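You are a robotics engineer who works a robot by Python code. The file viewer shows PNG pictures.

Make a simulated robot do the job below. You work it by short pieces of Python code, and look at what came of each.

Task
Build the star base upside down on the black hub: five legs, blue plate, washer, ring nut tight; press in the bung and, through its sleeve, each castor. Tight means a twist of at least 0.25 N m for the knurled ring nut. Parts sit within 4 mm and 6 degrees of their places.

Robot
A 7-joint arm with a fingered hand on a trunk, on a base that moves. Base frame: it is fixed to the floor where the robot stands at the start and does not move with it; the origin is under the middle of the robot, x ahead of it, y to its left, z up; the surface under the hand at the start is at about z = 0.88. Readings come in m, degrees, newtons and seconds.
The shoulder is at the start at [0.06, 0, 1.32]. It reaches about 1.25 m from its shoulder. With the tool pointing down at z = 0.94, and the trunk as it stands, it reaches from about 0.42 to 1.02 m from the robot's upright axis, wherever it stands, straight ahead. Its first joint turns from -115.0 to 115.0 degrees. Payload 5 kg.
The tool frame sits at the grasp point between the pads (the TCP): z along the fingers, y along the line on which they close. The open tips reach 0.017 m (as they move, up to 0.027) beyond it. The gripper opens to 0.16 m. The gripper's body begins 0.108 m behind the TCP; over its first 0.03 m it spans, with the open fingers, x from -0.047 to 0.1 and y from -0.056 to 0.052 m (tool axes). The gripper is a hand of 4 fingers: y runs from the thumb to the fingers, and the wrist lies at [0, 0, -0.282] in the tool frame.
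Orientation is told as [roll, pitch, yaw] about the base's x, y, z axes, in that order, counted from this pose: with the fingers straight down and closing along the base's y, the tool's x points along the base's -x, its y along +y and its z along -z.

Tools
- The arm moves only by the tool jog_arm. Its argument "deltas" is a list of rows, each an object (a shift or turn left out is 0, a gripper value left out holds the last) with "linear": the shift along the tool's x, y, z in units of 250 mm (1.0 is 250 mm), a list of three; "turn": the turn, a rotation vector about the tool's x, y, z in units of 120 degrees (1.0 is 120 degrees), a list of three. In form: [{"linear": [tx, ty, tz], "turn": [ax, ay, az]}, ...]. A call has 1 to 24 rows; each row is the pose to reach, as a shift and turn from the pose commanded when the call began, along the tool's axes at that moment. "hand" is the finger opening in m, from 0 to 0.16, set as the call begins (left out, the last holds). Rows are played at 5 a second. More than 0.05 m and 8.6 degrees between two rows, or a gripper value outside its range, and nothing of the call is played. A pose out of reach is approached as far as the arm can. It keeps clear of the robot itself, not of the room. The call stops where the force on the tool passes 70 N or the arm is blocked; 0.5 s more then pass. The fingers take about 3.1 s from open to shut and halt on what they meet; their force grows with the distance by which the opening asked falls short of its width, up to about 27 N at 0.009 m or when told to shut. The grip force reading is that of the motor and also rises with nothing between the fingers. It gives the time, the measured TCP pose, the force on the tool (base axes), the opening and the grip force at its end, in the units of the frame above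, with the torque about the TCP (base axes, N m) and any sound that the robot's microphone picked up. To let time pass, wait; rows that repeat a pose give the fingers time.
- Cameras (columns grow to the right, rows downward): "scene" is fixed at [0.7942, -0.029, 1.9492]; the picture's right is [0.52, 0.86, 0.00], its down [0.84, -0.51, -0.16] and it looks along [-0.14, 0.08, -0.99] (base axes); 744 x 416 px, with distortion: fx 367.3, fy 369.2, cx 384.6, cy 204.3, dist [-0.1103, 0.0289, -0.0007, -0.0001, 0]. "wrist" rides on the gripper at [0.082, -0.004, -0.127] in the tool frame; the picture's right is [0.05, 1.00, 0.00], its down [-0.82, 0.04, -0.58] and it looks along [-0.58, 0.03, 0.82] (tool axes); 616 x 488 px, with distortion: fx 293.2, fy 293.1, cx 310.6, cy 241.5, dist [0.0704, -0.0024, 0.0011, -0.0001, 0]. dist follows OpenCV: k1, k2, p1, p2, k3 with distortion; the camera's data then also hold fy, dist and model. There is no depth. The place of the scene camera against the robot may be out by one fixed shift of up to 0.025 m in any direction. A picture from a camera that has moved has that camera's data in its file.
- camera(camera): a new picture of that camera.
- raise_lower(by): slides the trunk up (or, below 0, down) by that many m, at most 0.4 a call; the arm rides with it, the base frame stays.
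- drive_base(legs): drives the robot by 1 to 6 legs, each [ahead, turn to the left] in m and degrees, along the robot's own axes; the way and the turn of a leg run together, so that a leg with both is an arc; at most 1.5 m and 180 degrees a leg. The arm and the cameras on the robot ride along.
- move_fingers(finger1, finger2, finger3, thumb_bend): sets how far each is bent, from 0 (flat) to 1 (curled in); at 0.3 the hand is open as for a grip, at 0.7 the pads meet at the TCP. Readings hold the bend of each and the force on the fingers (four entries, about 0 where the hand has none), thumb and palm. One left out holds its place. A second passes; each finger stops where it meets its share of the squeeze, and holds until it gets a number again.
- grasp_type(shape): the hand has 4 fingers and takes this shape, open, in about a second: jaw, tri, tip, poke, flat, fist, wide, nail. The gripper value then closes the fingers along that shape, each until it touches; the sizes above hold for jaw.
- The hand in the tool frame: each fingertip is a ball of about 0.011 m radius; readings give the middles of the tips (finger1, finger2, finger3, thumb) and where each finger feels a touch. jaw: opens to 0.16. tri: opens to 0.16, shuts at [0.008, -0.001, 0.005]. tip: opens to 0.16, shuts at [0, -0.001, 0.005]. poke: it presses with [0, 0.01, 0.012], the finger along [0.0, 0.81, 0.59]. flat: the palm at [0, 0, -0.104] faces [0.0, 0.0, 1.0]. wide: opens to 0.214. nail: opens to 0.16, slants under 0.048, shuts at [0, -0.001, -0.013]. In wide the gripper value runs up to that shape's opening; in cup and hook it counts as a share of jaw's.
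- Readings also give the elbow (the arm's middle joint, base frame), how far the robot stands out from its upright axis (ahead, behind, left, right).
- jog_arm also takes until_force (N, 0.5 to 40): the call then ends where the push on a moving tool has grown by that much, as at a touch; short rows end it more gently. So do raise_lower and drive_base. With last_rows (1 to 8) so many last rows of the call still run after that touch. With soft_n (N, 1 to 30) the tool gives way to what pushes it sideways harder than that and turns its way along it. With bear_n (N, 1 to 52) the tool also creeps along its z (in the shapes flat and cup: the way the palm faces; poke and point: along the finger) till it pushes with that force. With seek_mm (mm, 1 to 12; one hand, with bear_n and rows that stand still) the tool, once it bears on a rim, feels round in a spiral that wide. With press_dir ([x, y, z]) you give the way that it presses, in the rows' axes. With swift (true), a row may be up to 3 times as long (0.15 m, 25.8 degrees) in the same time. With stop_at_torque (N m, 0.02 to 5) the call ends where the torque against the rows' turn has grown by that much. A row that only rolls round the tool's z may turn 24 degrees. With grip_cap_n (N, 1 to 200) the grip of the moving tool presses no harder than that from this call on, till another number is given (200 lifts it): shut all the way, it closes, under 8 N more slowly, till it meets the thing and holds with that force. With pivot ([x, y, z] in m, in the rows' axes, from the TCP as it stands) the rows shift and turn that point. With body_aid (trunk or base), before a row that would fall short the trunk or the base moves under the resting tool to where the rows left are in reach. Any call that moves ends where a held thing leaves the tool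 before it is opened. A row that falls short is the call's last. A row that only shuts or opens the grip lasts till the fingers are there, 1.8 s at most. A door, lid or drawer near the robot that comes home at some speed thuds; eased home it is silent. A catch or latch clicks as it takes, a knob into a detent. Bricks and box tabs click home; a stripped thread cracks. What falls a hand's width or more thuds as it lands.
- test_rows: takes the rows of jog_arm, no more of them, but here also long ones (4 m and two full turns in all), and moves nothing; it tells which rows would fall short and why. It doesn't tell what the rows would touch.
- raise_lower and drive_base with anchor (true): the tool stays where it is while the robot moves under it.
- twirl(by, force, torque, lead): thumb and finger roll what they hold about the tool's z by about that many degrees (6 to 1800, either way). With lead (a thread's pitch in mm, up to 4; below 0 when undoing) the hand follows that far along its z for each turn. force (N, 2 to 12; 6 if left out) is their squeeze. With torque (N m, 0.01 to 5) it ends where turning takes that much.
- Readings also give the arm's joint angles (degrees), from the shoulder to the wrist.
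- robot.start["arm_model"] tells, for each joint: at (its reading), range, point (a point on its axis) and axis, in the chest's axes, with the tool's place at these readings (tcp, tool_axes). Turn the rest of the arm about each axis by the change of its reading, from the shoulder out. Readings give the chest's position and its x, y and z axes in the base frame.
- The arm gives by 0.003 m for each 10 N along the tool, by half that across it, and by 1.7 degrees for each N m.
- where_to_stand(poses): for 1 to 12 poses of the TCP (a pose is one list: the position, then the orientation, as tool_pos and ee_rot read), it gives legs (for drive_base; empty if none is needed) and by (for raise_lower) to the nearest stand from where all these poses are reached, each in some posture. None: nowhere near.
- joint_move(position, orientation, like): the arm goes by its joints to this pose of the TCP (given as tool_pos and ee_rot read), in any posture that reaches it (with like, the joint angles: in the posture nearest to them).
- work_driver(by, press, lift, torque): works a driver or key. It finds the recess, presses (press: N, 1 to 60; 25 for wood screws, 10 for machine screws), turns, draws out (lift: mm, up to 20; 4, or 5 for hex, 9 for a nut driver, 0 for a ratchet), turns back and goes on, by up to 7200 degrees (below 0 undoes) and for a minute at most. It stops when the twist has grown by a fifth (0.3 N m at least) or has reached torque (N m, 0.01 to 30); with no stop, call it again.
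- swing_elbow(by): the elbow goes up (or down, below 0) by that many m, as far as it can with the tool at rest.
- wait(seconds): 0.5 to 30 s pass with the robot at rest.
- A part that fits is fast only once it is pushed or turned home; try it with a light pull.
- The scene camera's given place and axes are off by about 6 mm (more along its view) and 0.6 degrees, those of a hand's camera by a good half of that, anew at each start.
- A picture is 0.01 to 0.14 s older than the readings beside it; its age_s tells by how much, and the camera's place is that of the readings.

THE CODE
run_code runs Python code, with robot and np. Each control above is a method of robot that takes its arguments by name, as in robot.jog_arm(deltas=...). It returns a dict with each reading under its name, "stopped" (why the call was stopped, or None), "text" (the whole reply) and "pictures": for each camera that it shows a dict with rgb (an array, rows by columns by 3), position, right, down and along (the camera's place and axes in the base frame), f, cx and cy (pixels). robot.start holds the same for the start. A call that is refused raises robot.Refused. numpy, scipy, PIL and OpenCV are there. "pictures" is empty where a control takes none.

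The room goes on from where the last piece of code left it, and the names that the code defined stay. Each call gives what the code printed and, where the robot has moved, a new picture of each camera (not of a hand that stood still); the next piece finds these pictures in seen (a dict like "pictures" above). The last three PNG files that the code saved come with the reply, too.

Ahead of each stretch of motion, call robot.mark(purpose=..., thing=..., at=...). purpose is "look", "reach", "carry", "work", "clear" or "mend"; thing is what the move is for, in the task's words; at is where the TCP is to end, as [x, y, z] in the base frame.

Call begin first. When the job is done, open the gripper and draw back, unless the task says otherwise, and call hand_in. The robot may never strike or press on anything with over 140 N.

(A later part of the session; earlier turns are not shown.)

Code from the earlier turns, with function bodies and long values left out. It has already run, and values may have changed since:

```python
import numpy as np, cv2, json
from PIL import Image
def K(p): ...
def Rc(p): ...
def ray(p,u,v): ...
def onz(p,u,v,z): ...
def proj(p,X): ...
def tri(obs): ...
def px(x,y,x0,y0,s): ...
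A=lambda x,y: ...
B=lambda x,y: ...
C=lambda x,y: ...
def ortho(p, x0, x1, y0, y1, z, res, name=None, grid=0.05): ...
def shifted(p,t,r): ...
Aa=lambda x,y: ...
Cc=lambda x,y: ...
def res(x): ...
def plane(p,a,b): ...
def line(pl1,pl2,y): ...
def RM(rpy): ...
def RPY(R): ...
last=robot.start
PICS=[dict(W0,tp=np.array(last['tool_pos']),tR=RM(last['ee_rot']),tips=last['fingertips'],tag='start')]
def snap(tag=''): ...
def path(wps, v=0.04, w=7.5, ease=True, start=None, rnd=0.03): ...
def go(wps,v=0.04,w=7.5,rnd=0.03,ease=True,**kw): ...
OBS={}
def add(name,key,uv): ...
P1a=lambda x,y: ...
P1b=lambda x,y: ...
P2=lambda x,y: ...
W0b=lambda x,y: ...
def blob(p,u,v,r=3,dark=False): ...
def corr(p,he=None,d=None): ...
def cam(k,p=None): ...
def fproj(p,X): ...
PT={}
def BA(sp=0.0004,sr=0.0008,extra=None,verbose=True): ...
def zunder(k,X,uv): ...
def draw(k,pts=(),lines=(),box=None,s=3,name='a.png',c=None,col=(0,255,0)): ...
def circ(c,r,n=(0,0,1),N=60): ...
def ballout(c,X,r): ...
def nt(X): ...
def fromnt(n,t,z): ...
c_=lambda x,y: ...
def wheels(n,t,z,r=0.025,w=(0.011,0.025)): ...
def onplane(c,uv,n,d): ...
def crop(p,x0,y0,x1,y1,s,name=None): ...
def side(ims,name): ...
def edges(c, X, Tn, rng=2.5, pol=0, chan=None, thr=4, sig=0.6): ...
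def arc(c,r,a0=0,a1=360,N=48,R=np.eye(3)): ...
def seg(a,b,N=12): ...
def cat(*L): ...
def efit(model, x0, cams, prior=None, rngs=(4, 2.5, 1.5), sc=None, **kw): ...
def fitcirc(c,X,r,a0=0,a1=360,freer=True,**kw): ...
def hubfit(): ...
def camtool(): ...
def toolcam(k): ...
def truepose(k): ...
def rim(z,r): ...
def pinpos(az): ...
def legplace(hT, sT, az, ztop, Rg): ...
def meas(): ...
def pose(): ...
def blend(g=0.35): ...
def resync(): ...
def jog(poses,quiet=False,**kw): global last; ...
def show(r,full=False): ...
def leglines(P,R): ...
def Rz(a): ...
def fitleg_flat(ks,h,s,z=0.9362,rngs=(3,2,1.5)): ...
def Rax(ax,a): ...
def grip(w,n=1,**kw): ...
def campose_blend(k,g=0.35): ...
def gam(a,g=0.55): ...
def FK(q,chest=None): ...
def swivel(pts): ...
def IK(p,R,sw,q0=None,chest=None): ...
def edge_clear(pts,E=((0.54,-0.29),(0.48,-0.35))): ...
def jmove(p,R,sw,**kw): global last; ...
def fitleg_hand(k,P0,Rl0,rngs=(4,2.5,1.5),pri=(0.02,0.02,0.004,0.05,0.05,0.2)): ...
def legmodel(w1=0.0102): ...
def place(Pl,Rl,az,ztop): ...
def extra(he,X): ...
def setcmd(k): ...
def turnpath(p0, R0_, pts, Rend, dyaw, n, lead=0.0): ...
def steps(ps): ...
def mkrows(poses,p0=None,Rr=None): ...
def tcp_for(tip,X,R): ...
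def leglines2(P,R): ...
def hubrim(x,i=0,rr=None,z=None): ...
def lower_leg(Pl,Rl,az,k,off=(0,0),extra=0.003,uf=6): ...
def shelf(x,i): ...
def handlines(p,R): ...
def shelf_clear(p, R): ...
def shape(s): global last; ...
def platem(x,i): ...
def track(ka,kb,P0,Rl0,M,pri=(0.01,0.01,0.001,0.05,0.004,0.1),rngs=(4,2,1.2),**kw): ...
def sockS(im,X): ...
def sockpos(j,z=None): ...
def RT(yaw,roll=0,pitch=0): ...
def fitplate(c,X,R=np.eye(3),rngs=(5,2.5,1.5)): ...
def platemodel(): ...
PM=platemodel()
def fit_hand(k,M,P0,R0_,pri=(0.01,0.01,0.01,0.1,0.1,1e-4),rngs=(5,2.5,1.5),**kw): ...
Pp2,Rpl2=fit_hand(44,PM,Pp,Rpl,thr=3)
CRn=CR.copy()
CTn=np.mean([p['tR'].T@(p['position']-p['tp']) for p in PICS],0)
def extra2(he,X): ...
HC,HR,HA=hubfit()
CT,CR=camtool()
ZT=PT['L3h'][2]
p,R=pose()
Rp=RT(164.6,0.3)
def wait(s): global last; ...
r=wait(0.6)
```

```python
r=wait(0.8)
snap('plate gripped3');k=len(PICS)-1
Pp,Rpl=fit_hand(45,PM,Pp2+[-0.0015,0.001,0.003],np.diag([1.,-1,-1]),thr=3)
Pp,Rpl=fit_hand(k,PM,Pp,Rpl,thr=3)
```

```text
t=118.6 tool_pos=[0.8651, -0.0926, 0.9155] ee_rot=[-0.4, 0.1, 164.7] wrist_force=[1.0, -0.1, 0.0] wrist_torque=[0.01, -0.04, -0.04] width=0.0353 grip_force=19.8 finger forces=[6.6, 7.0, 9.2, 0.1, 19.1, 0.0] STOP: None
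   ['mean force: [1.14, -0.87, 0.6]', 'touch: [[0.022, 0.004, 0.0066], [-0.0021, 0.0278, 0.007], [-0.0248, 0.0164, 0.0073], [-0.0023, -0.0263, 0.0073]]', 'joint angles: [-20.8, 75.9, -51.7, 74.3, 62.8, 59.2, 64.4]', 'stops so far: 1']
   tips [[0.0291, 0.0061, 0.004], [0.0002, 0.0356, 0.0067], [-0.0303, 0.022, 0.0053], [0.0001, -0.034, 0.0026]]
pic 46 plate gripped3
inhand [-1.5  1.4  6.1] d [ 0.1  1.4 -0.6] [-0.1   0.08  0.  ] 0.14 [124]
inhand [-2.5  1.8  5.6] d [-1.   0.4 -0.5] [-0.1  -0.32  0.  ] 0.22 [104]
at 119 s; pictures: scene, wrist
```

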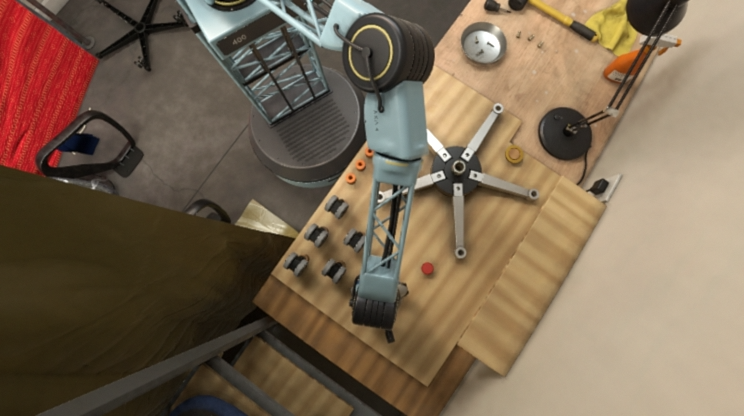

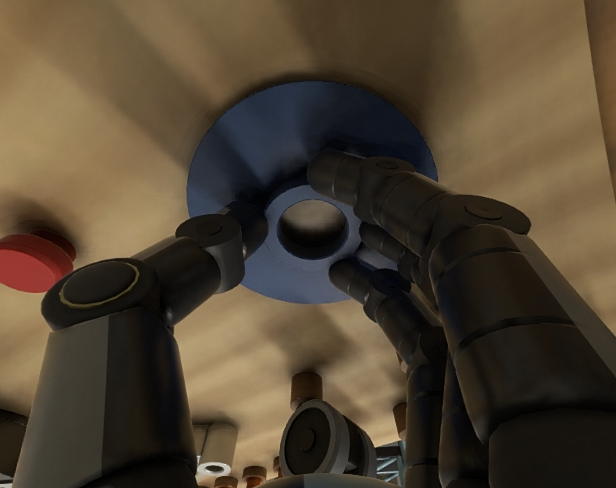

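```python
resync();p,R=pose()
robot.mark(purpose='carry',thing='blue plate',at=[HC[0],HC[1],0.953])
r=go([(p+[0,0,0.035],R),(p+[-0.02,0.04,0.075],Rz(8)@R)],v=0.025,rnd=0.02)
print(r['fingertips'])
snap('plate lifted');k=len(PICS)-1
Pp,Rpl=fit_hand(k,PM,Pp,Rpl,thr=3)
```

```text
t=119.7 tool_pos=[0.863, -0.0929, 0.9389] ee_rot=[-0.4, -0.1, 164.5] wrist_force=[0.3, -0.5, 0.5] wrist_torque=[0.03, 0.07, -0.02] width=0.0116 grip_force=0.1 finger forces=[0.0, 0.0, 0.0, 0.0, 0.1, 0.0] STOP: stopped in row 4: the held thing left the tool; the commanded pose is now the measured one
   ['joint angles: [-21.0, 73.6, -51.7, 75.4, 61.0, 59.8, 64.6]', "joints allow a turn about the tool's z of: [110.0, -300.0]", 'stops so far: 1', 'stopped in row 4: the held thing left the tool; the commanded pose is now the measured one']
   err mm [ 17.9 -40.3 -51.6]
[[0.0299, 0.0056, 0.0056], [0.0001, 0.0245, 0.0074], [-0.0298, 0.0113, 0.0073], [-0.0002, -0.0202, 0.0042]]
pic 47 plate lifted
inhand [-2.6  2.3  5.6] d [-0.1  0.5  0. ] [ 1.68 -0.66  0.  ] 0.23 [26]
at 120 s; pictures: scene, wrist
```

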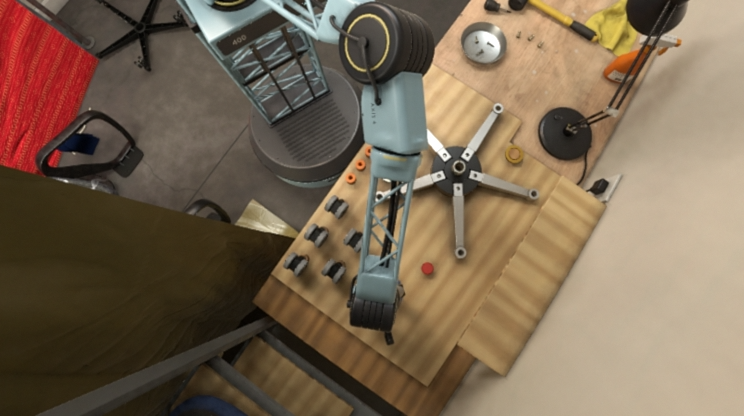

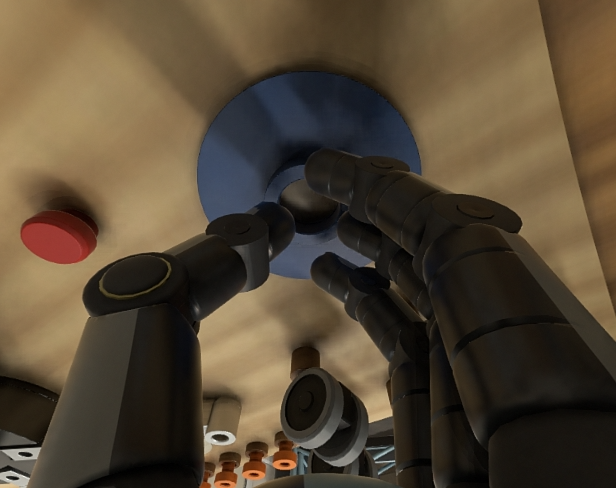

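```python
PL=np.array([0.8615,-0.093,0.9078])
k=47;X,e,n=fitplate(cam(k),PL,rngs=(6,3,1.5));print(X,e,n)
setcmd(k);p,R=pose()
Rp=RT(164.6,-0.8)
g=np.array([X[0],X[1],0.9138])
robot.mark(purpose='mend',thing='blue plate',at=list(g))
r=jog([(np.array([X[0],X[1],p[2]-0.001*i]),Rp) for i in range(1,6)],hand=0.059);print(r['fingertips'])
r=jog([(g+[0,0,z],Rp) for z in(0.013,0.008,0.004,0.001,-0.002,-0.004)],until_force=6)
print(r['fingertips'])
snap('at plate 3');k=len(PICS)-1
Pp,Rpl=fit_hand(k,PM,np.array([0,0,0.006]),np.diag([1.,-1,-1]),thr=3)
```

```text
[ 0.8586 -0.0927  0.9078] 0.5913736052287302 [61]
t=121.2 tool_pos=[0.8592, -0.0923, 0.9349] ee_rot=[0.8, 0.4, 164.6] wrist_force=[-0.8, 0.6, -0.3] wrist_torque=[-0.02, 0.03, 0.01] width=0.0578 grip_force=0.1 finger forces=[0.1, 0.1, 0.0, 0.1, 0.1, 0.1] STOP: None
   ['joint angles: [-21.6, 73.9, -51.9, 76.0, 60.7, 58.8, 64.9]', "joints allow a turn about the tool's z of: [110.0, -300.0]", 'stops so far: 1']
   err mm [0.6 0.4 0.7]
[[0.0302, 0.0398, 0.006], [-0.0008, 0.0402, 0.0071], [-0.0299, 0.041, 0.0076], [-0.0001, -0.0418, 0.004]]
t=123.1 tool_pos=[0.8592, -0.0936, 0.9158] ee_rot=[0.7, 0.3, 164.6] wrist_force=[1.0, 0.7, 2.4] wrist_torque=[0.1, 0.01, 0.03] width=0.0586 grip_force=0.1 finger forces=[0.0, 0.0, 0.0, 0.1, 2.0, 0.0] STOP: stopped in row 6: the force on the tool changed by as much as was asked; the commanded pose now lies on the row's line, as far along as the tool got
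   ['touch: [-, -, -, [-0.0037, -0.0475, 0.0186]]', 'joint angles: [-21.3, 75.4, -51.5, 75.3, 62.0, 58.2, 64.6]', "joints allow a turn about the tool's z of: [110.0, -300.0]", 'stops so far: 1', "stopped in row 6: the force on the tool changed by as much as was asked; the commanded pose now lies on the row's line, as far along as the tool got"]
   err mm [ 0.6 -0.9  6. ]
[[0.0302, 0.0398, 0.006], [-0.0008, 0.0402, 0.0071], [-0.0304, 0.0393, 0.0062], [-0.0001, -0.0418, 0.004]]
pic 48 at plate 3
inhand [ 2.1 -0.2  6. ] d [ 2.1 -0.2  0. ] [0.8  0.22 0.  ] 0.16 [122]
at 123 s; pictures: scene, wrist
```

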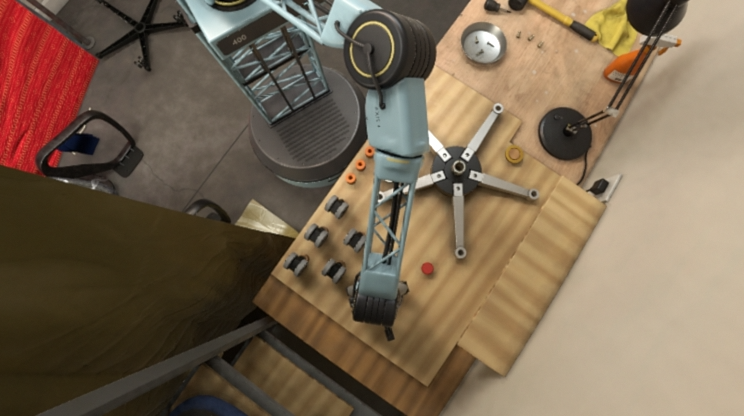

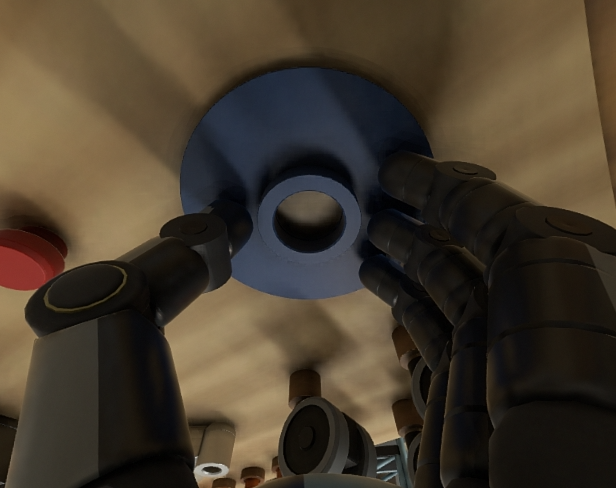

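```python
resync();p,R=pose()
q=p+R@[0.002,0,0]
robot.mark(purpose='mend',thing='blue plate',at=list(q))
r=jog([(q+[0,0,0.0005],R)],quiet=True)
p,R=pose()
r=jog([(p,R)]*8,hand=0.0,grip_cap_n=14,bear_n=7);print(r['fingertips'])
```

```text
t=126.3 tool_pos=[0.8622, -0.0931, 0.9147] ee_rot=[0.6, 0.2, 164.8] wrist_force=[-0.3, -0.7, 6.2] wrist_torque=[0.23, -0.02, 0.0] width=0.039 grip_force=14.5 finger forces=[3.5, 5.5, 4.5, 0.0, 15.9, 0.1] STOP: None
   ['mean force: [-0.85, -0.41, 6.4]', 'touch: [[0.0225, 0.0128, 0.0066], [-0.0007, 0.0261, 0.0079], [-0.0252, 0.0124, 0.0067], [-0.0016, -0.0329, 0.0099]]', 'joint angles: [-21.0, 75.7, -51.4, 74.7, 61.7, 58.5, 64.8]', "joints allow a turn about the tool's z of: [110.0, -300.0]", 'stops so far: 1']
   err mm [ 1.8  0.8 -1.4]
[[0.0297, 0.0168, 0.006], [0.0007, 0.0333, 0.0052], [-0.0302, 0.0178, 0.0059], [-0.0004, -0.0371, 0.0036]]
at 126 s; pictures: scene, wrist
```

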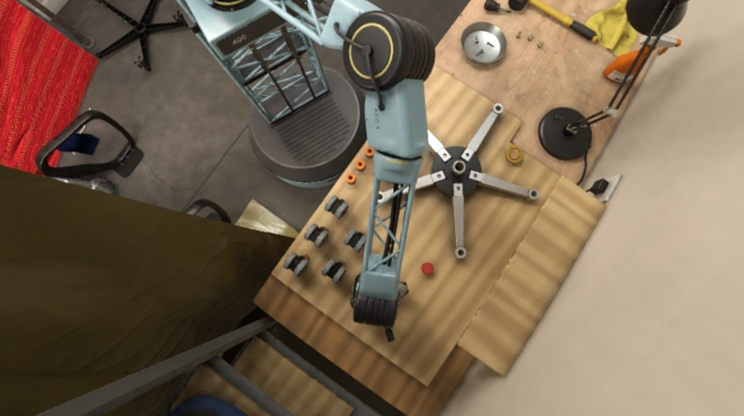

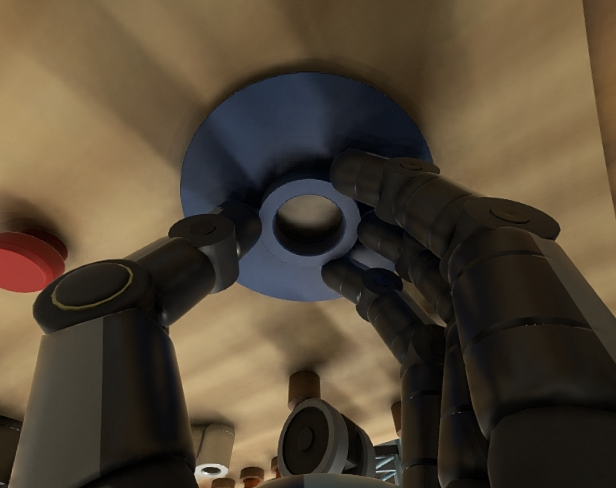

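```python
p,R=pose()
robot.mark(purpose='carry',thing='blue plate',at=[HC[0],HC[1],0.953])
r=jog([(p+[0,0,z],R) for z in(0.001,0.003,0.006,0.011,0.018,0.026)]);print(r['fingertips'])
snap('plate lifted');k=len(PICS)-1
Pp,Rpl=fit_hand(k,PM,np.array([0,-0.001,0.006]),np.diag([1.,-1,-1]),thr=3)
```

```text
t=128.0 tool_pos=[0.8625, -0.0926, 0.9284] ee_rot=[1.0, 0.2, 164.7] wrist_force=[0.8, -0.5, 0.0] wrist_torque=[0.04, 0.0, 0.01] width=0.0175 grip_force=14.0 finger forces=[0.0, 0.0, 0.1, 0.0, 0.0, 0.0] STOP: stopped in row 6: the held thing left the tool; the commanded pose is now the measured one
   ['joint angles: [-21.4, 74.5, -51.8, 75.0, 60.5, 59.0, 65.5]', "joints allow a turn about the tool's z of: [110.0, -300.0]", 'stops so far: 1', 'stopped in row 6: the held thing left the tool; the commanded pose is now the measured one']
   err mm [  0.3   0.5 -12.3]
[[0.0297, 0.0057, 0.0041], [-0.0003, 0.0204, 0.0049], [-0.0307, 0.0041, 0.0036], [-0.0003, -0.0188, 0.0013]]
pic 49 plate lifted
inhand [-0.1 -0.1  8.9] d [-0.1  0.9  2.9] [-1.01  0.28 -0.  ] 0.35 [43]
at 128 s; pictures: scene, wrist
```

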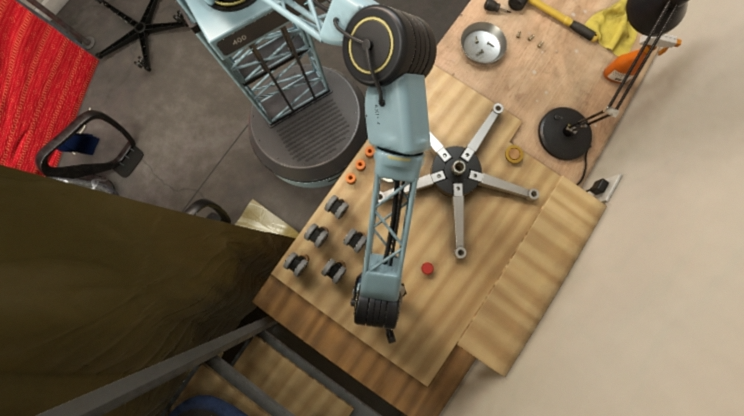

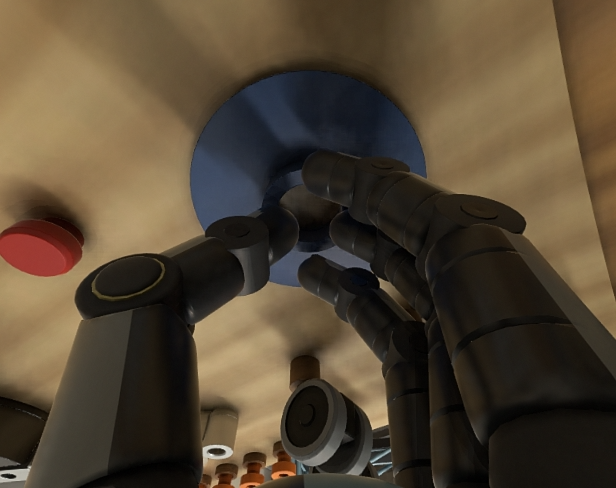

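```python
def fingers(**kw):
    global last
    last=robot.move_fingers(**kw);show(last);print('   tips',last['fingertips'],last['bend']);return last
robot.mark(purpose='mend',thing='blue plate',at=list(pose()[0]))
r=fingers(finger1=0.70,finger2=0.69,finger3=0.70,thumb_bend=0.385)
snap('asym shape');k=len(PICS)-1
X,e,n=fitplate(cam(k),np.array([0.861,-0.093,0.9078]),rngs=(6,3,1.5));print(X,e,n)
c=toolcam(k)
draw(k,lines=[circ(X,0.0265),circ(X,0.019),circ(X-[0,0,0.012],0.0675)],box=(0,40,500,340),s=3);
```

```text
t=129.4 tool_pos=[0.8616, -0.0935, 0.9296] ee_rot=[1.0, 0.3, 164.7] wrist_force=[-0.7, -0.6, -1.1] wrist_torque=[0.0, 0.02, -0.02] width=0.0612 grip_force=0.0 finger forces=[0.0, 0.1, 0.0, 0.1, 0.0, 0.0] STOP: None
   ['mean force: [0.05, -0.04, 0.09]', 'joint angles: [-21.4, 74.5, -51.8, 75.1, 60.5, 58.9, 65.5]', 'stops so far: 1']
   tips [[0.0299, 0.0111, 0.0059], [0.001, 0.013, 0.0065], [-0.0295, 0.0114, 0.0065], [-0.0004, -0.0587, 0.0063]] [0.7, 0.69, 0.7, 0.48]
pic 50 asym shape
[ 0.8591 -0.0922  0.9078] 0.3410118131569354 [90]
at 129 s; pictures: scene, wrist, a.png
```

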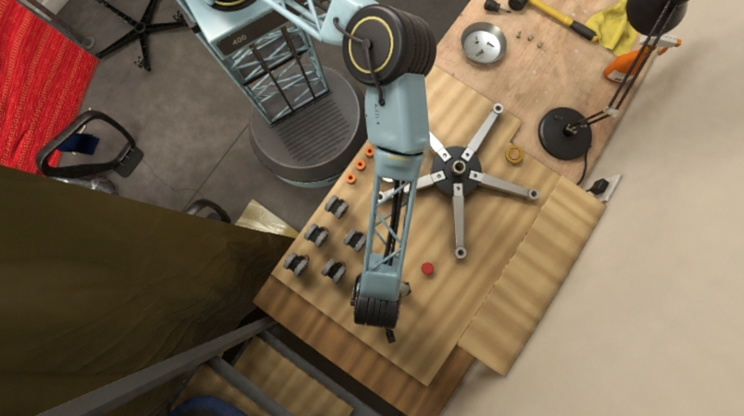

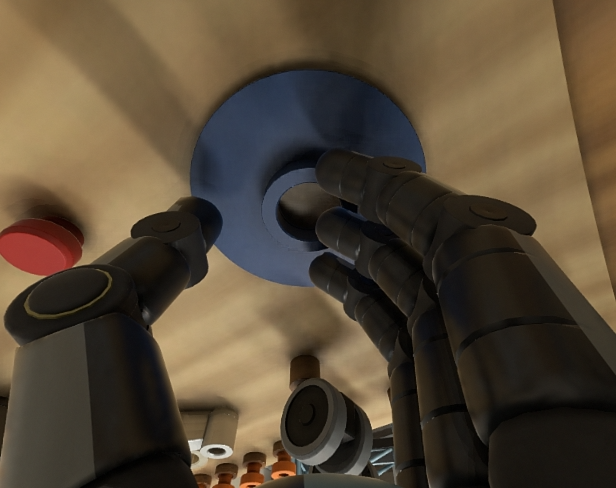

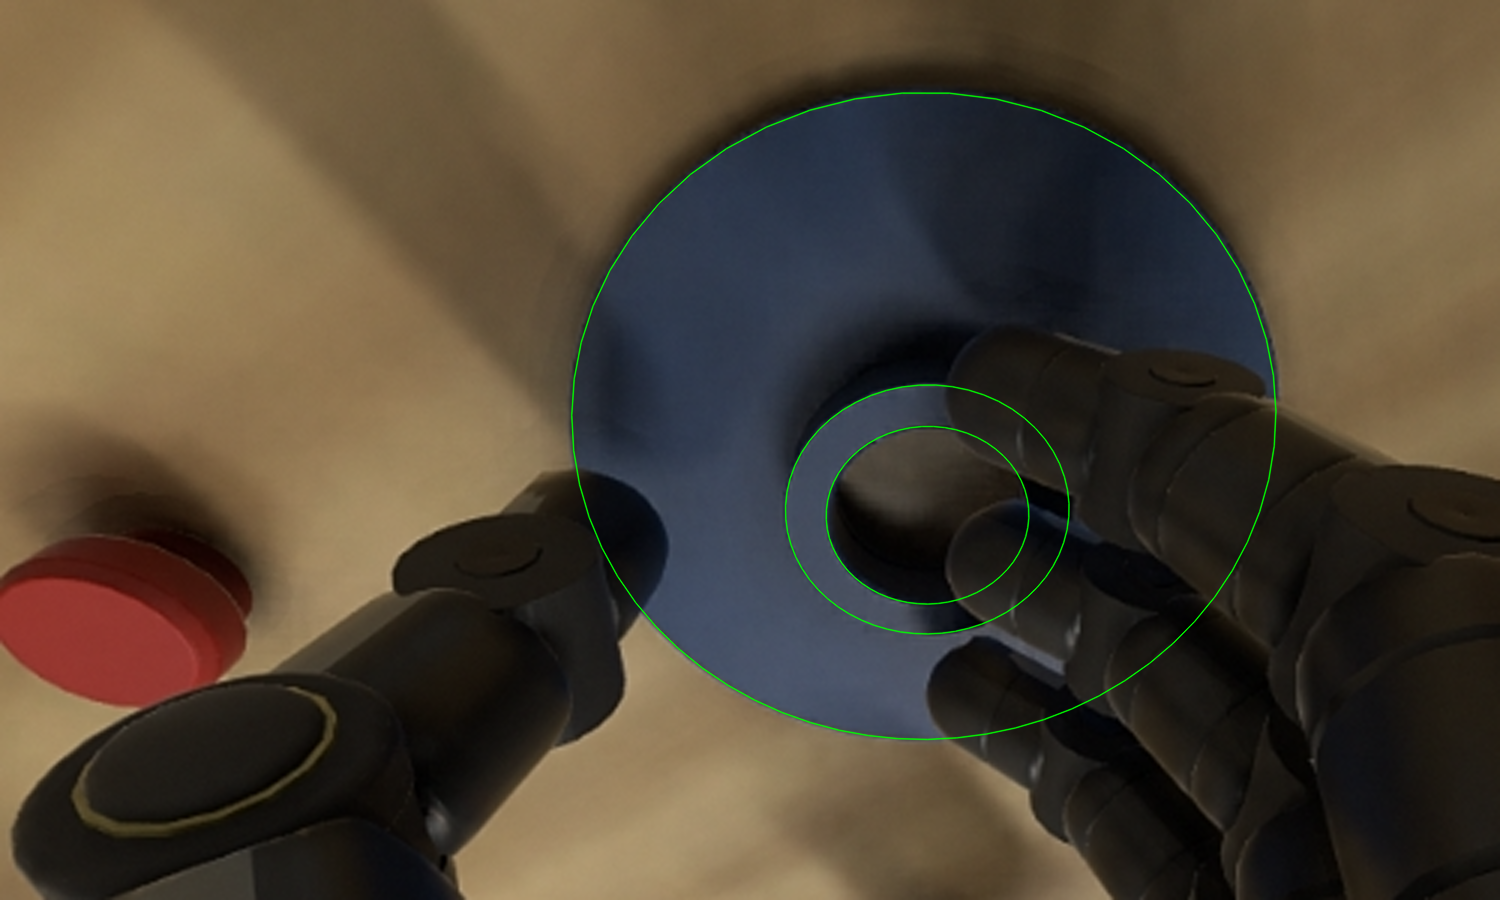

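```python
setcmd(50);p,R=pose()
Rp=RT(164.7,-0.3)
g=np.array([X[0],X[1],0.0])-Rp@[0,-0.0305,0];g[2]=p[2]-0.002
robot.mark(purpose='mend',thing='blue plate',at=[g[0],g[1],0.914])
r=go([(g,Rp)],v=0.012);print(r['fingertips'],r['bend'])
snap('asym over');k=len(PICS)-1
Pp,Rpl=fit_hand(k,PM,np.array([0,-0.0305,0.019]),np.diag([1.,-1,-1]),thr=3)
```

```text
t=130.7 tool_pos=[0.8528, -0.1227, 0.9273] ee_rot=[0.5, 0.2, 164.8] wrist_force=[-0.8, -0.4, 0.1] wrist_torque=[0.02, 0.02, 0.03] width=0.082 grip_force=0.1 finger forces=[0.1, 0.0, 0.1, 0.1, 0.0, 0.1] STOP: None
   ['joint angles: [-19.1, 73.9, -50.9, 76.2, 60.6, 58.0, 62.4]', "joints allow a turn about the tool's z of: [110.0, -300.0]", 'stops so far: 1']
   err mm [ 1.7 -1.1  0.3]
[[0.0299, 0.0111, 0.0059], [0.001, 0.013, 0.0065], [-0.0295, 0.0114, 0.0065], [0.0006, -0.0812, 0.0043]] [0.7, 0.69, 0.7, 0.38]
pic 51 asym over
inhand [  0.3 -30.5  17.6] d [ 0.3 -0.  -1.4] [0.84 0.25 0.  ] 0.16 [119]
at 131 s; pictures: scene, wrist
```

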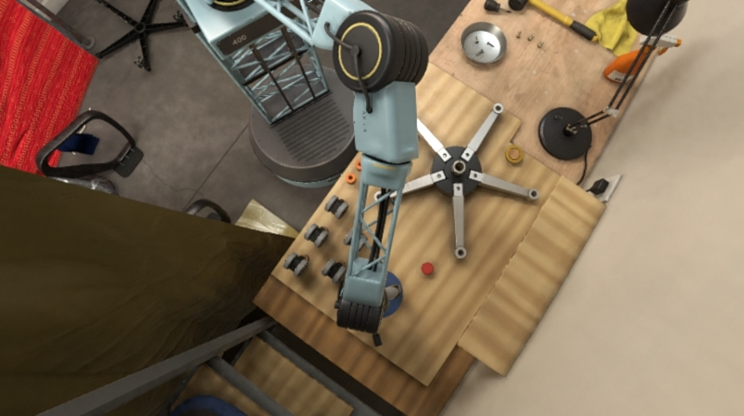

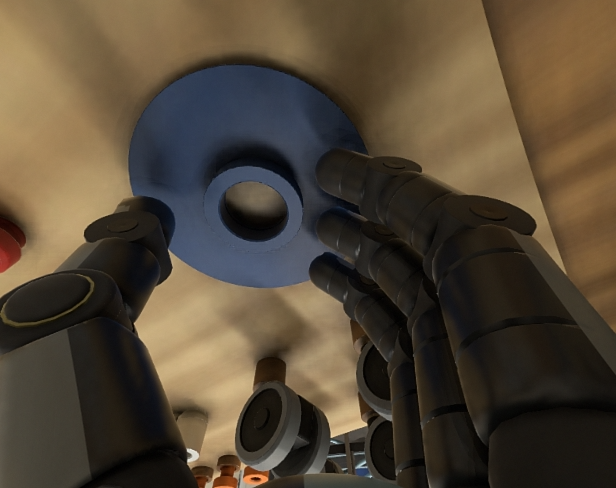

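```python
p,R=pose()
q=p+R@[0.0003,0.0035,0]
r=jog([(q-[0,0,z],R) for z in(0.002,0.006,0.009,0.0115,0.0135,0.015)],until_force=4)
print(r['fingertips'])
r=fingers(finger2=0.88,thumb_bend=0.6)
```

```text
t=132.5 tool_pos=[0.8538, -0.1256, 0.9144] ee_rot=[0.6, 0.2, 164.8] wrist_force=[-0.9, -0.5, 0.9] wrist_torque=[0.03, 0.06, -0.03] width=0.082 grip_force=1.0 finger forces=[0.0, 0.0, 1.1, 0.0, 0.0, 0.1] STOP: stopped in row 6: the force on the tool changed by as much as was asked; the commanded pose now lies on the row's line, as far along as the tool got
   ['touch: [-, -, [-0.0322, 0.0081, 0.0188], -]', 'joint angles: [-18.7, 75.0, -50.8, 75.7, 61.3, 57.7, 62.1]', "joints allow a turn about the tool's z of: [110.0, -300.0]", 'stops so far: 1', "stopped in row 6: the force on the tool changed by as much as was asked; the commanded pose now lies on the row's line, as far along as the tool got"]
   err mm [ 2.7 -0.2  2.2]
[[0.0299, 0.0111, 0.0059], [0.001, 0.013, 0.0065], [-0.0298, 0.0098, 0.0064], [-0.0005, -0.0822, 0.0045]]
t=133.6 tool_pos=[0.8523, -0.1251, 0.9173] ee_rot=[0.5, 0.3, 164.7] wrist_force=[0.8, 2.8, 3.3] wrist_torque=[0.04, -0.01, 0.02] width=0.0665 grip_force=10.3 finger forces=[0.0, 8.6, 0.0, 0.1, 12.7, 0.0] STOP: None
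   ['mean force: [0.49, 1.47, 1.37]', 'touch: [-, [-0.0002, -0.0015, 0.0077], -, [0.0001, -0.0573, 0.0083]]', 'joint angles: [-18.8, 74.8, -50.7, 76.0, 61.4, 57.6, 62.0]', 'stops so far: 1']
   tips [[0.0299, 0.0111, 0.0059], [-0.0003, 0.0054, 0.0026], [-0.0298, 0.0098, 0.0064], [0.0001, -0.0651, 0.0077]] [0.7, 0.73, 0.7, 0.48]
at 134 s; pictures: scene, wrist
```

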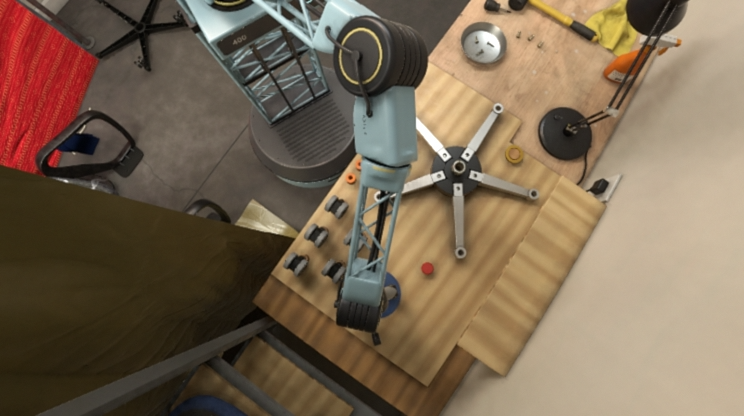

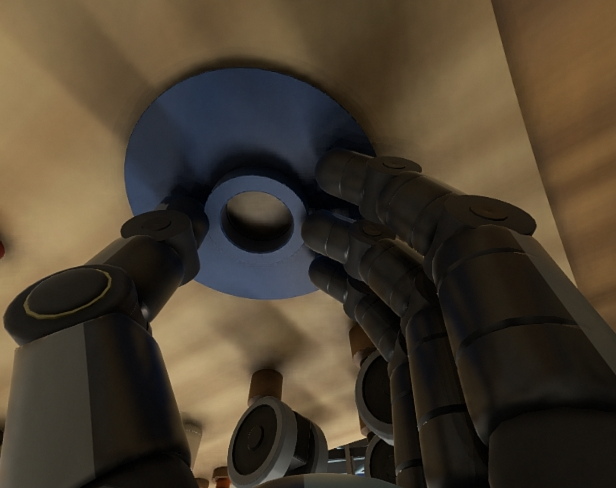

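```python
r=fingers(finger1=0.76,finger3=0.76)
resync();p,R=pose()
piv=p+R@[0,-0.065,0.0077]
ps=[]
for a in(1.2,2.4,3.4,3.9):
    Rn=R@Rax([1,0,0],a);ps.append((piv-Rn@[0,-0.065,0.0077]-[0,0,0.0004*a],Rn))
r=jog(ps+[ps[-1]]);print(r['fingertips'])
snap('asym rolled');k=len(PICS)-1
Pp,Rpl=fit_hand(k,PM,np.array([0,-0.029,0.005]),Rax([1,0,0],-3.3)@np.diag([1.,-1,-1]),thr=3)
for t in r['fingertips']: print('tip in plate frame',Rpl.T@(np.array(t)-Pp))
```

```text
t=134.5 tool_pos=[0.8523, -0.1252, 0.9172] ee_rot=[0.5, 0.3, 164.7] wrist_force=[1.5, 2.0, 2.2] wrist_torque=[0.08, -0.01, 0.01] width=0.0585 grip_force=10.9 finger forces=[0.0, 8.4, 0.1, 0.0, 13.2, 0.0] STOP: None
   ['mean force: [0.97, 2.27, 2.56]', 'touch: [-, [-0.0005, -0.0004, 0.007], -, [-0.0007, -0.0582, 0.0094]]', 'joint angles: [-18.8, 74.8, -50.7, 76.0, 61.4, 57.6, 62.0]', 'stops so far: 1']
   tips [[0.0303, 0.002, 0.0014], [-0.0003, 0.0054, 0.0026], [-0.0306, 0.0022, 0.0008], [0.0001, -0.0651, 0.0077]] [0.74, 0.73, 0.74, 0.48]
t=135.8 tool_pos=[0.8523, -0.1265, 0.9121] ee_rot=[-3.3, 0.4, 164.8] wrist_force=[0.1, 1.1, 8.0] wrist_torque=[-0.06, 0.03, 0.07] width=0.0563 grip_force=15.0 finger forces=[0.0, 15.7, 0.0, 0.0, 13.7, 0.0] STOP: None
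   ['touch: [-, [-0.002, -0.0023, 0.0031], -, [0.0005, -0.0557, 0.0065]]', 'joint angles: [-16.4, 74.0, -48.5, 76.1, 63.3, 57.9, 59.0]', "joints allow a turn about the tool's z of: [110.0, -300.0]", 'stops so far: 1']
   err mm [ 0.1 -0.9  0.9]
[[0.0305, -0.0025, -0.0023], [0.0002, 0.0052, 0.0012], [-0.0301, -0.0017, -0.0015], [0.0001, -0.0651, 0.0077]]
pic 52 asym rolled
inhand [  0.2 -27.9   4.6] d [ 0.2  1.1 -0.4] [ 0.13  0.17 -0.  ] 0.14 [105]
tip in plate frame [ 0.0303 -0.0258  0.0056]
tip in plate frame [ 0.     -0.0333  0.0016]
tip in plate frame [-0.0303 -0.0265  0.0046]
tip in plate frame [-0.0001  0.0373 -0.001 ]
at 136 s; pictures: scene, wrist
```

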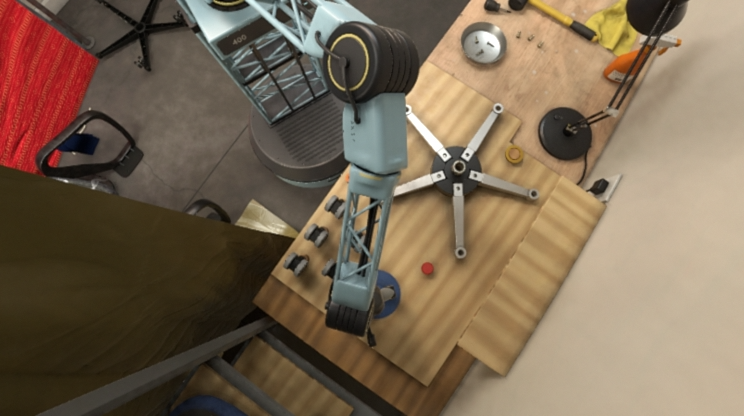

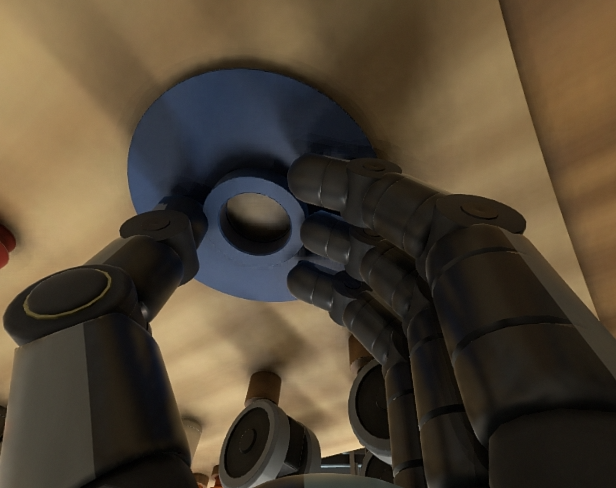

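```python
resync();p,R=pose()
piv=p+R@[0,-0.065,0.0077]
ps=[]
for a,dz in((0.6,0.0005),(1.2,0.001),(1.2,0.001)):
    Rn=R@Rax([1,0,0],a);ps.append((piv-Rn@[0,-0.065,0.0077]-[0,0,dz],Rn))
r=jog(ps);print(r['fingertips'])
p,R=pose()
robot.mark(purpose='carry',thing='blue plate',at=[HC[0],HC[1],0.953])
r=jog([(p+[0,0,z],R) for z in(0.002,0.004,0.006,0.008,0.010,0.012,0.012,0.012)]);print(r['fingertips'])
snap('plate lift try');k=len(PICS)-1
Pp,Rpl=fit_hand(k,PM,Pp,Rpl,thr=3,rngs=(8,4,2,1.5))
for t in r['fingertips']: print('tip in plate frame',Rpl.T@(np.array(t)-Pp))
```

```text
t=136.7 tool_pos=[0.8526, -0.1276, 0.9109] ee_rot=[-4.6, -0.1, 164.9] wrist_force=[1.0, 0.6, 10.1] wrist_torque=[0.0, 0.02, 0.06] width=0.0564 grip_force=14.6 finger forces=[0.0, 15.8, 0.1, 0.1, 14.1, 0.0] STOP: None
   ['touch: [-, [-0.002, -0.0016, 0.0032], -, [0.0013, -0.0561, 0.0075]]', 'joint angles: [-15.6, 73.9, -47.8, 75.8, 63.7, 58.4, 58.3]', "joints allow a turn about the tool's z of: [110.0, -300.0]", 'stops so far: 1']
   err mm [ 0.3 -1.   1.2]
[[0.0296, -0.0017, -0.0025], [0.0002, 0.0052, 0.0012], [-0.0301, -0.0017, -0.0015], [-0.0001, -0.0661, 0.0071]]
t=138.4 tool_pos=[0.8526, -0.1259, 0.9192] ee_rot=[-5.2, 0.3, 165.0] wrist_force=[-0.6, 0.6, 2.8] wrist_torque=[0.24, -0.06, 0.03] width=0.0502 grip_force=5.4 finger forces=[0.1, 4.4, 0.1, 0.0, 6.3, 0.1] STOP: None
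   ['mean force: [0.07, 1.3, 2.69]', 'touch: [-, [-0.0011, -0.0002, 0.0137], -, [0.0008, -0.0543, 0.0161]]', 'joint angles: [-15.5, 72.9, -47.5, 76.4, 63.6, 58.6, 57.9]', "joints allow a turn about the tool's z of: [110.0, -300.0]", 'stops so far: 1']
   err mm [ 0.3  0.7 -2.5]
[[0.0296, -0.0017, -0.0025], [-0.0006, 0.0043, 0.0013], [-0.0301, -0.0017, -0.0015], [0.0004, -0.0588, 0.0059]]
pic 53 plate lift try
inhand [  1.9 -26.4   7.6] d [1.7 1.5 3. ] [ 4.32  4.74 -0.  ] 0.2 [50]
tip in plate frame [ 0.0268 -0.0244  0.0129]
tip in plate frame [-0.003  -0.0306  0.0067]
tip in plate frame [-0.0326 -0.0246  0.0068]
tip in plate frame [-0.0017  0.0324  0.0009]
at 138 s; pictures: scene, wrist
```

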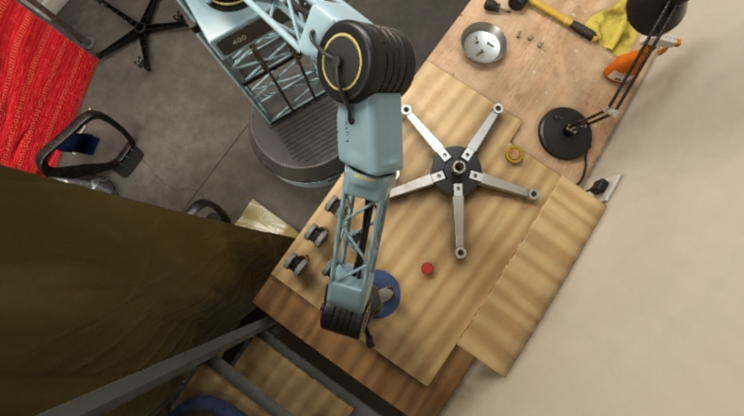

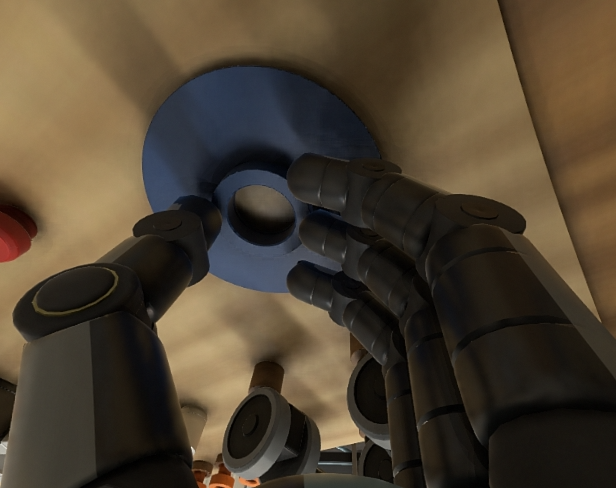

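```python
resync();p,R=pose()
k=53;X,e,n=fitplate(cam(k),np.array([0.859,-0.095,0.9078]),rngs=(8,4,1.5));print(X,e,n)
setcmd(k);p,R=pose()
Rp=RT(165,0)
robot.mark(purpose='mend',thing='blue plate',at=[X[0],X[1],0.935])
r=go([(p+[0,0,0.012],R),(np.array([X[0],X[1],0.938]),Rp)],v=0.015,w=3,rnd=0.006,grip_cap_n=200)
r=shape('nail')
p,R=pose()
r=jog([(p,R)]*2,hand=0.06);print(r['fingertips'],r['bend'])
```

```text
[ 0.8568 -0.0992  0.9078] 0.4601804692394712 [75]
t=139.4 tool_pos=[0.8528, -0.1259, 0.9261] ee_rot=[-4.5, 0.0, 164.8] wrist_force=[0.6, -0.9, 0.0] wrist_torque=[0.1, 0.0, 0.01] width=0.0383 grip_force=0.1 finger forces=[0.1, 0.1, 0.1, 0.0, 0.0, 0.0] STOP: stopped in row 3: the held thing left the tool; the commanded pose is now the measured one
   ['joint angles: [-15.9, 72.4, -47.8, 76.3, 62.2, 58.9, 59.1]', "joints allow a turn about the tool's z of: [110.0, -300.0]", 'stops so far: 1', 'stopped in row 3: the held thing left the tool; the commanded pose is now the measured one']
   err mm [ -4.  -26.7 -11.9]
t=140.3 tool_pos=[0.8536, -0.1238, 0.927] ee_rot=[-4.4, 0.0, 164.9] wrist_force=[-0.1, 0.0, -0.7] wrist_torque=[-0.02, -0.02, 0.02] width=0.1602 grip_force=0.0 finger forces=[0.0, 0.0, 0.0, 0.0, 0.0, 0.0] STOP: None
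   ['joint angles: [-16.0, 72.4, -47.8, 76.3, 62.2, 58.9, 59.1]', 'stops so far: 1']
   tips [[0.0301, 0.1201, -0.0107], [0.0005, 0.0866, 0.0081], [-0.0307, 0.116, -0.0076], [-0.0004, -0.0895, 0.0062]] [0.05, 0.32, 0.09, 0.31]
t=143.2 tool_pos=[0.8536, -0.1239, 0.9269] ee_rot=[-4.4, 0.0, 164.9] wrist_force=[0.1, 0.0, 0.5] wrist_torque=[0.0, 0.03, -0.02] width=0.0603 grip_force=0.1 finger forces=[0.0, 0.0, 0.1, 0.1, 0.1, 0.1] STOP: None
   ['mean force: [-0.01, 0.12, 0.01]', 'joint angles: [-16.0, 72.3, -47.8, 76.3, 62.2, 58.9, 59.1]', "joints allow a turn about the tool's z of: [110.0, -300.0]", 'stops so far: 1']
   err mm [0.8 2.  0.8]
[[0.0296, 0.1223, -0.0126], [0.0001, 0.0396, -0.0031], [-0.03, 0.1246, -0.0148], [-0.0003, -0.043, -0.0037]] [0.02, 0.57, 0.01, 0.42]
at 143 s; pictures: scene, wrist
```

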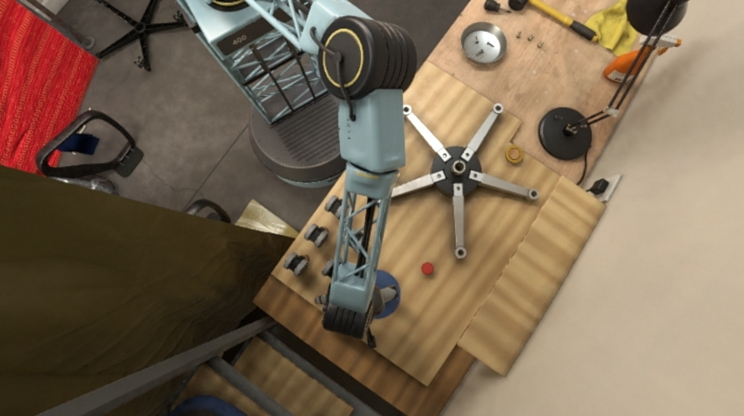

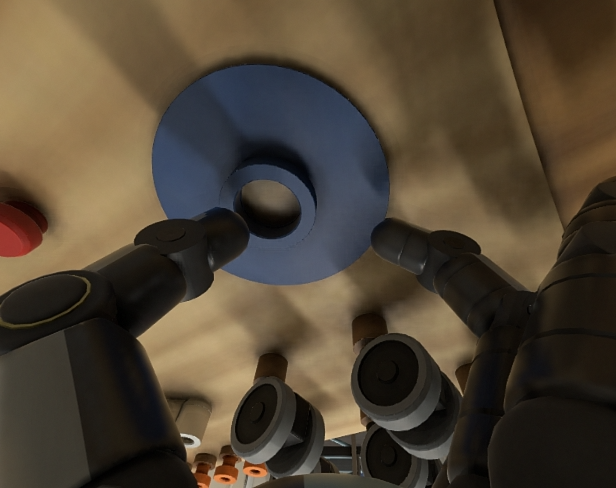

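```python
snap('nail060');k=len(PICS)-1
c=toolcam(k)
ip=onplane(c,(167,234),np.array([1.,0,0]),0.0135);dp=onplane(c,(452,241),np.array([1.,0,0]),0.0125)
print(ip,dp,np.degrees(np.arctan2(-0.043-ip[1],-0.0037-ip[2])),np.degrees(np.arctan2(dp[1]-0.0396,-0.0031-dp[2])))
c48=toolcam(48)
print(onplane(c48,(185,229),np.array([1.,0,0]),0.0135),onplane(c48,(467,170),np.array([1.,0,0]),0.0425))
X,e,n=fitplate(cam(k),np.array([0.858,-0.097,0.9078]),rngs=(8,4,1.5));print(X,e,n)
Image.fromarray(gam(draw(k,c=c,lines=[ballout(c,np.array(t),0.011) for t in last['fingertips']],box=(120,170,500,320),s=5,name=None),0.6)).save('a.png')
```

```text
pic 54 nail060
[ 0.0135 -0.0569 -0.0248] [ 0.0125  0.0599 -0.0204] 33.46877531544646 49.525838413694295
[ 0.0135 -0.0515 -0.0207] [ 0.0425  0.0564 -0.0176]
[ 0.8593 -0.0995  0.9078] 0.24817384577648838 [113]
at 143 s; pictures: a.png
```

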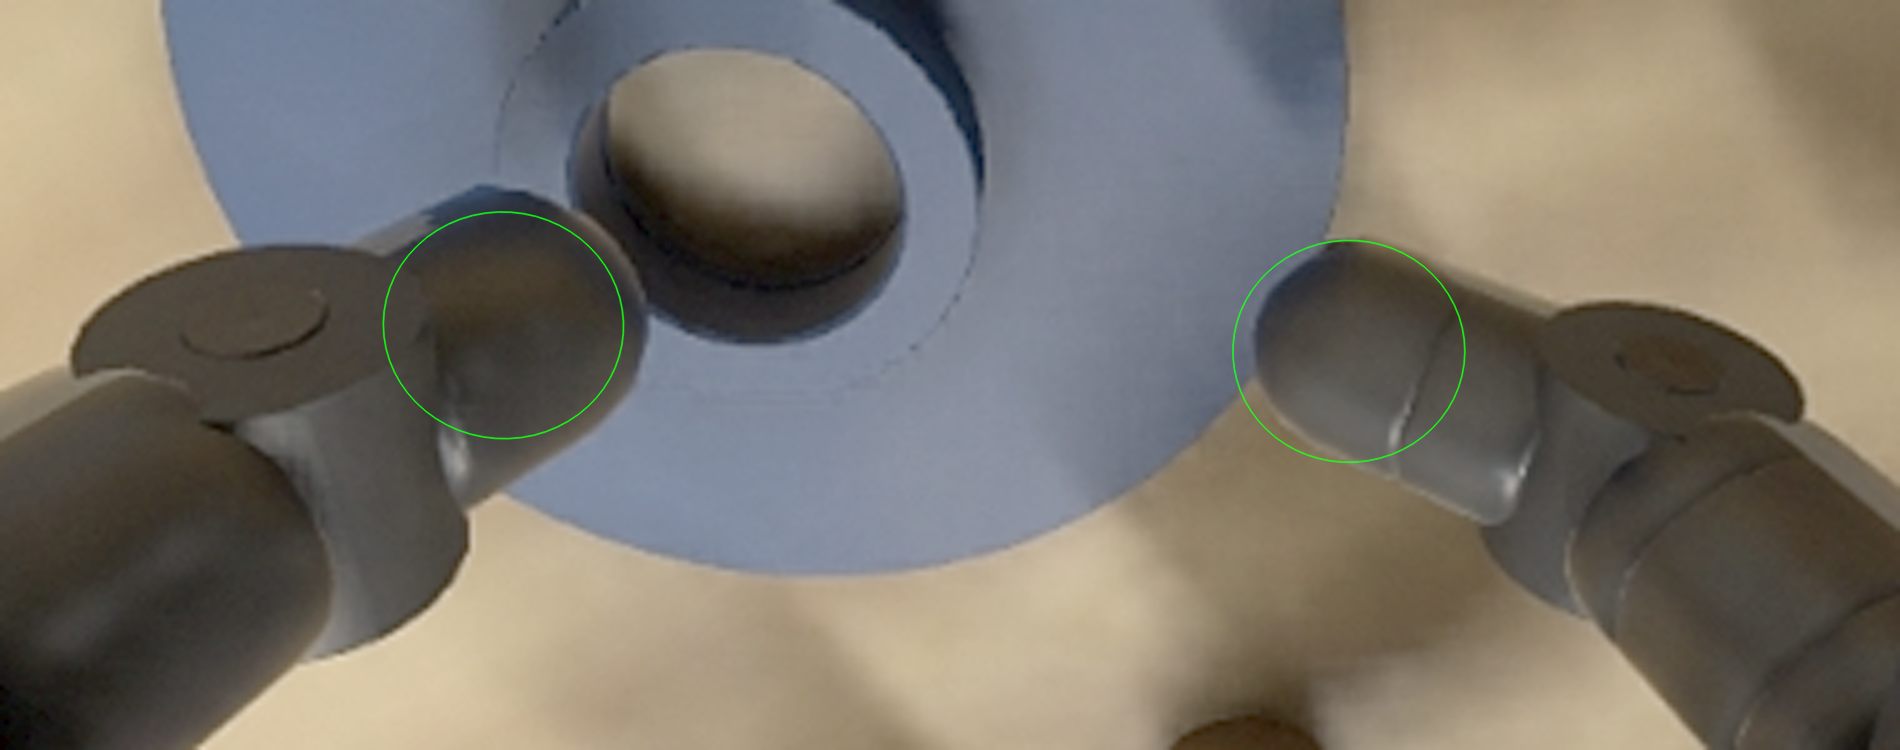

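```python
robot.mark(purpose='mend',thing='blue plate',at=[0.853,-0.127,0.91])
r=fingers(finger2=0.70,thumb_bend=0.42)
snap('asym2');k=len(PICS)-1
p,R=truepose(k)
Pp,Rpl=fit_hand(k,PM,R.T@(X-p),R.T,thr=3)
for t in r['fingertips']: print('tip in plate frame',Rpl.T@(np.array(t)-Pp))
```

```text
t=144.5 tool_pos=[0.8536, -0.1239, 0.9269] ee_rot=[-4.4, 0.0, 164.9] wrist_force=[0.4, -0.1, 0.2] wrist_torque=[-0.01, 0.03, -0.02] width=0.1788 grip_force=0.1 finger forces=[0.0, 0.0, 0.0, 0.0, 0.0, 0.0] STOP: None
   ['mean force: [-0.05, 0.01, 0.01]', 'joint angles: [-16.0, 72.3, -47.8, 76.3, 62.2, 58.9, 59.1]', 'stops so far: 1']
   tips [[0.0301, 0.1207, -0.0115], [-0.0002, 0.0209, 0.0066], [-0.03, 0.1246, -0.0148], [0.0003, -0.0696, 0.0046]] [0.03, 0.65, 0.01, 0.44]
pic 55 asym2
inhand [  0.6 -23.4  20.2] d [ 0.   0.1 -0.1] [ 0.23 -0.07 -0.  ] 0.15 [125]
tip in plate frame [-0.0095 -0.1487  0.0209]
tip in plate frame [-0.0125 -0.0435  0.0103]
tip in plate frame [-0.0686 -0.1371  0.024 ]
tip in plate frame [0.0114 0.0434 0.019 ]
at 145 s; pictures: scene, wrist
```

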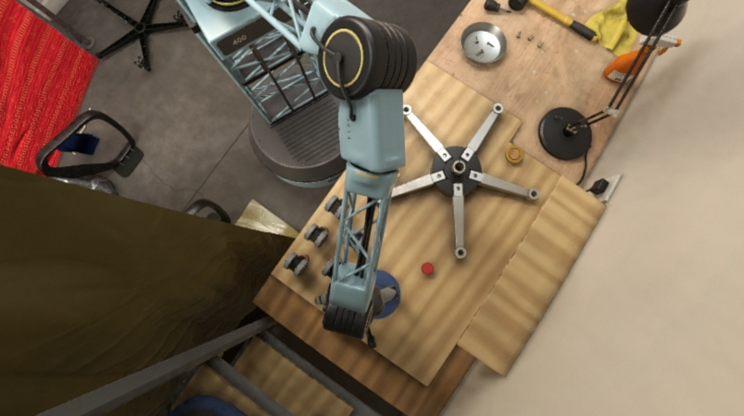

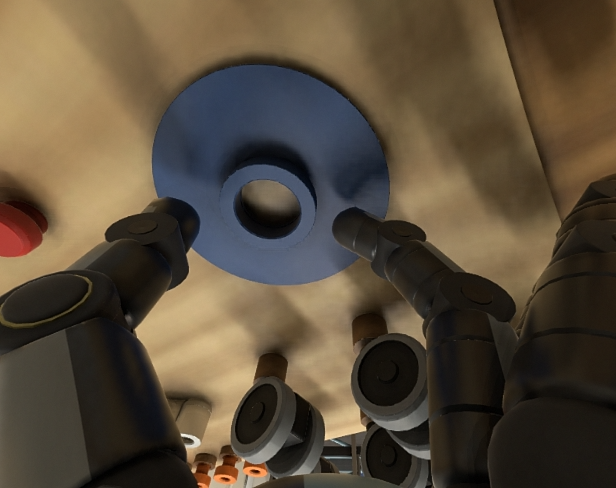

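```python
q=snap('cur'); k=len(PICS)-1
s=robot.camera(camera='scene')['pictures']['scene']
from PIL import Image
Image.fromarray(q['rgb']).resize((1232,976),Image.LANCZOS).save('w.png')
Image.fromarray(s['rgb']).resize((1488,832),Image.LANCZOS).save('s.png')
```

```text
pic 56 cur
at 145 s; pictures: w.png, s.png
```

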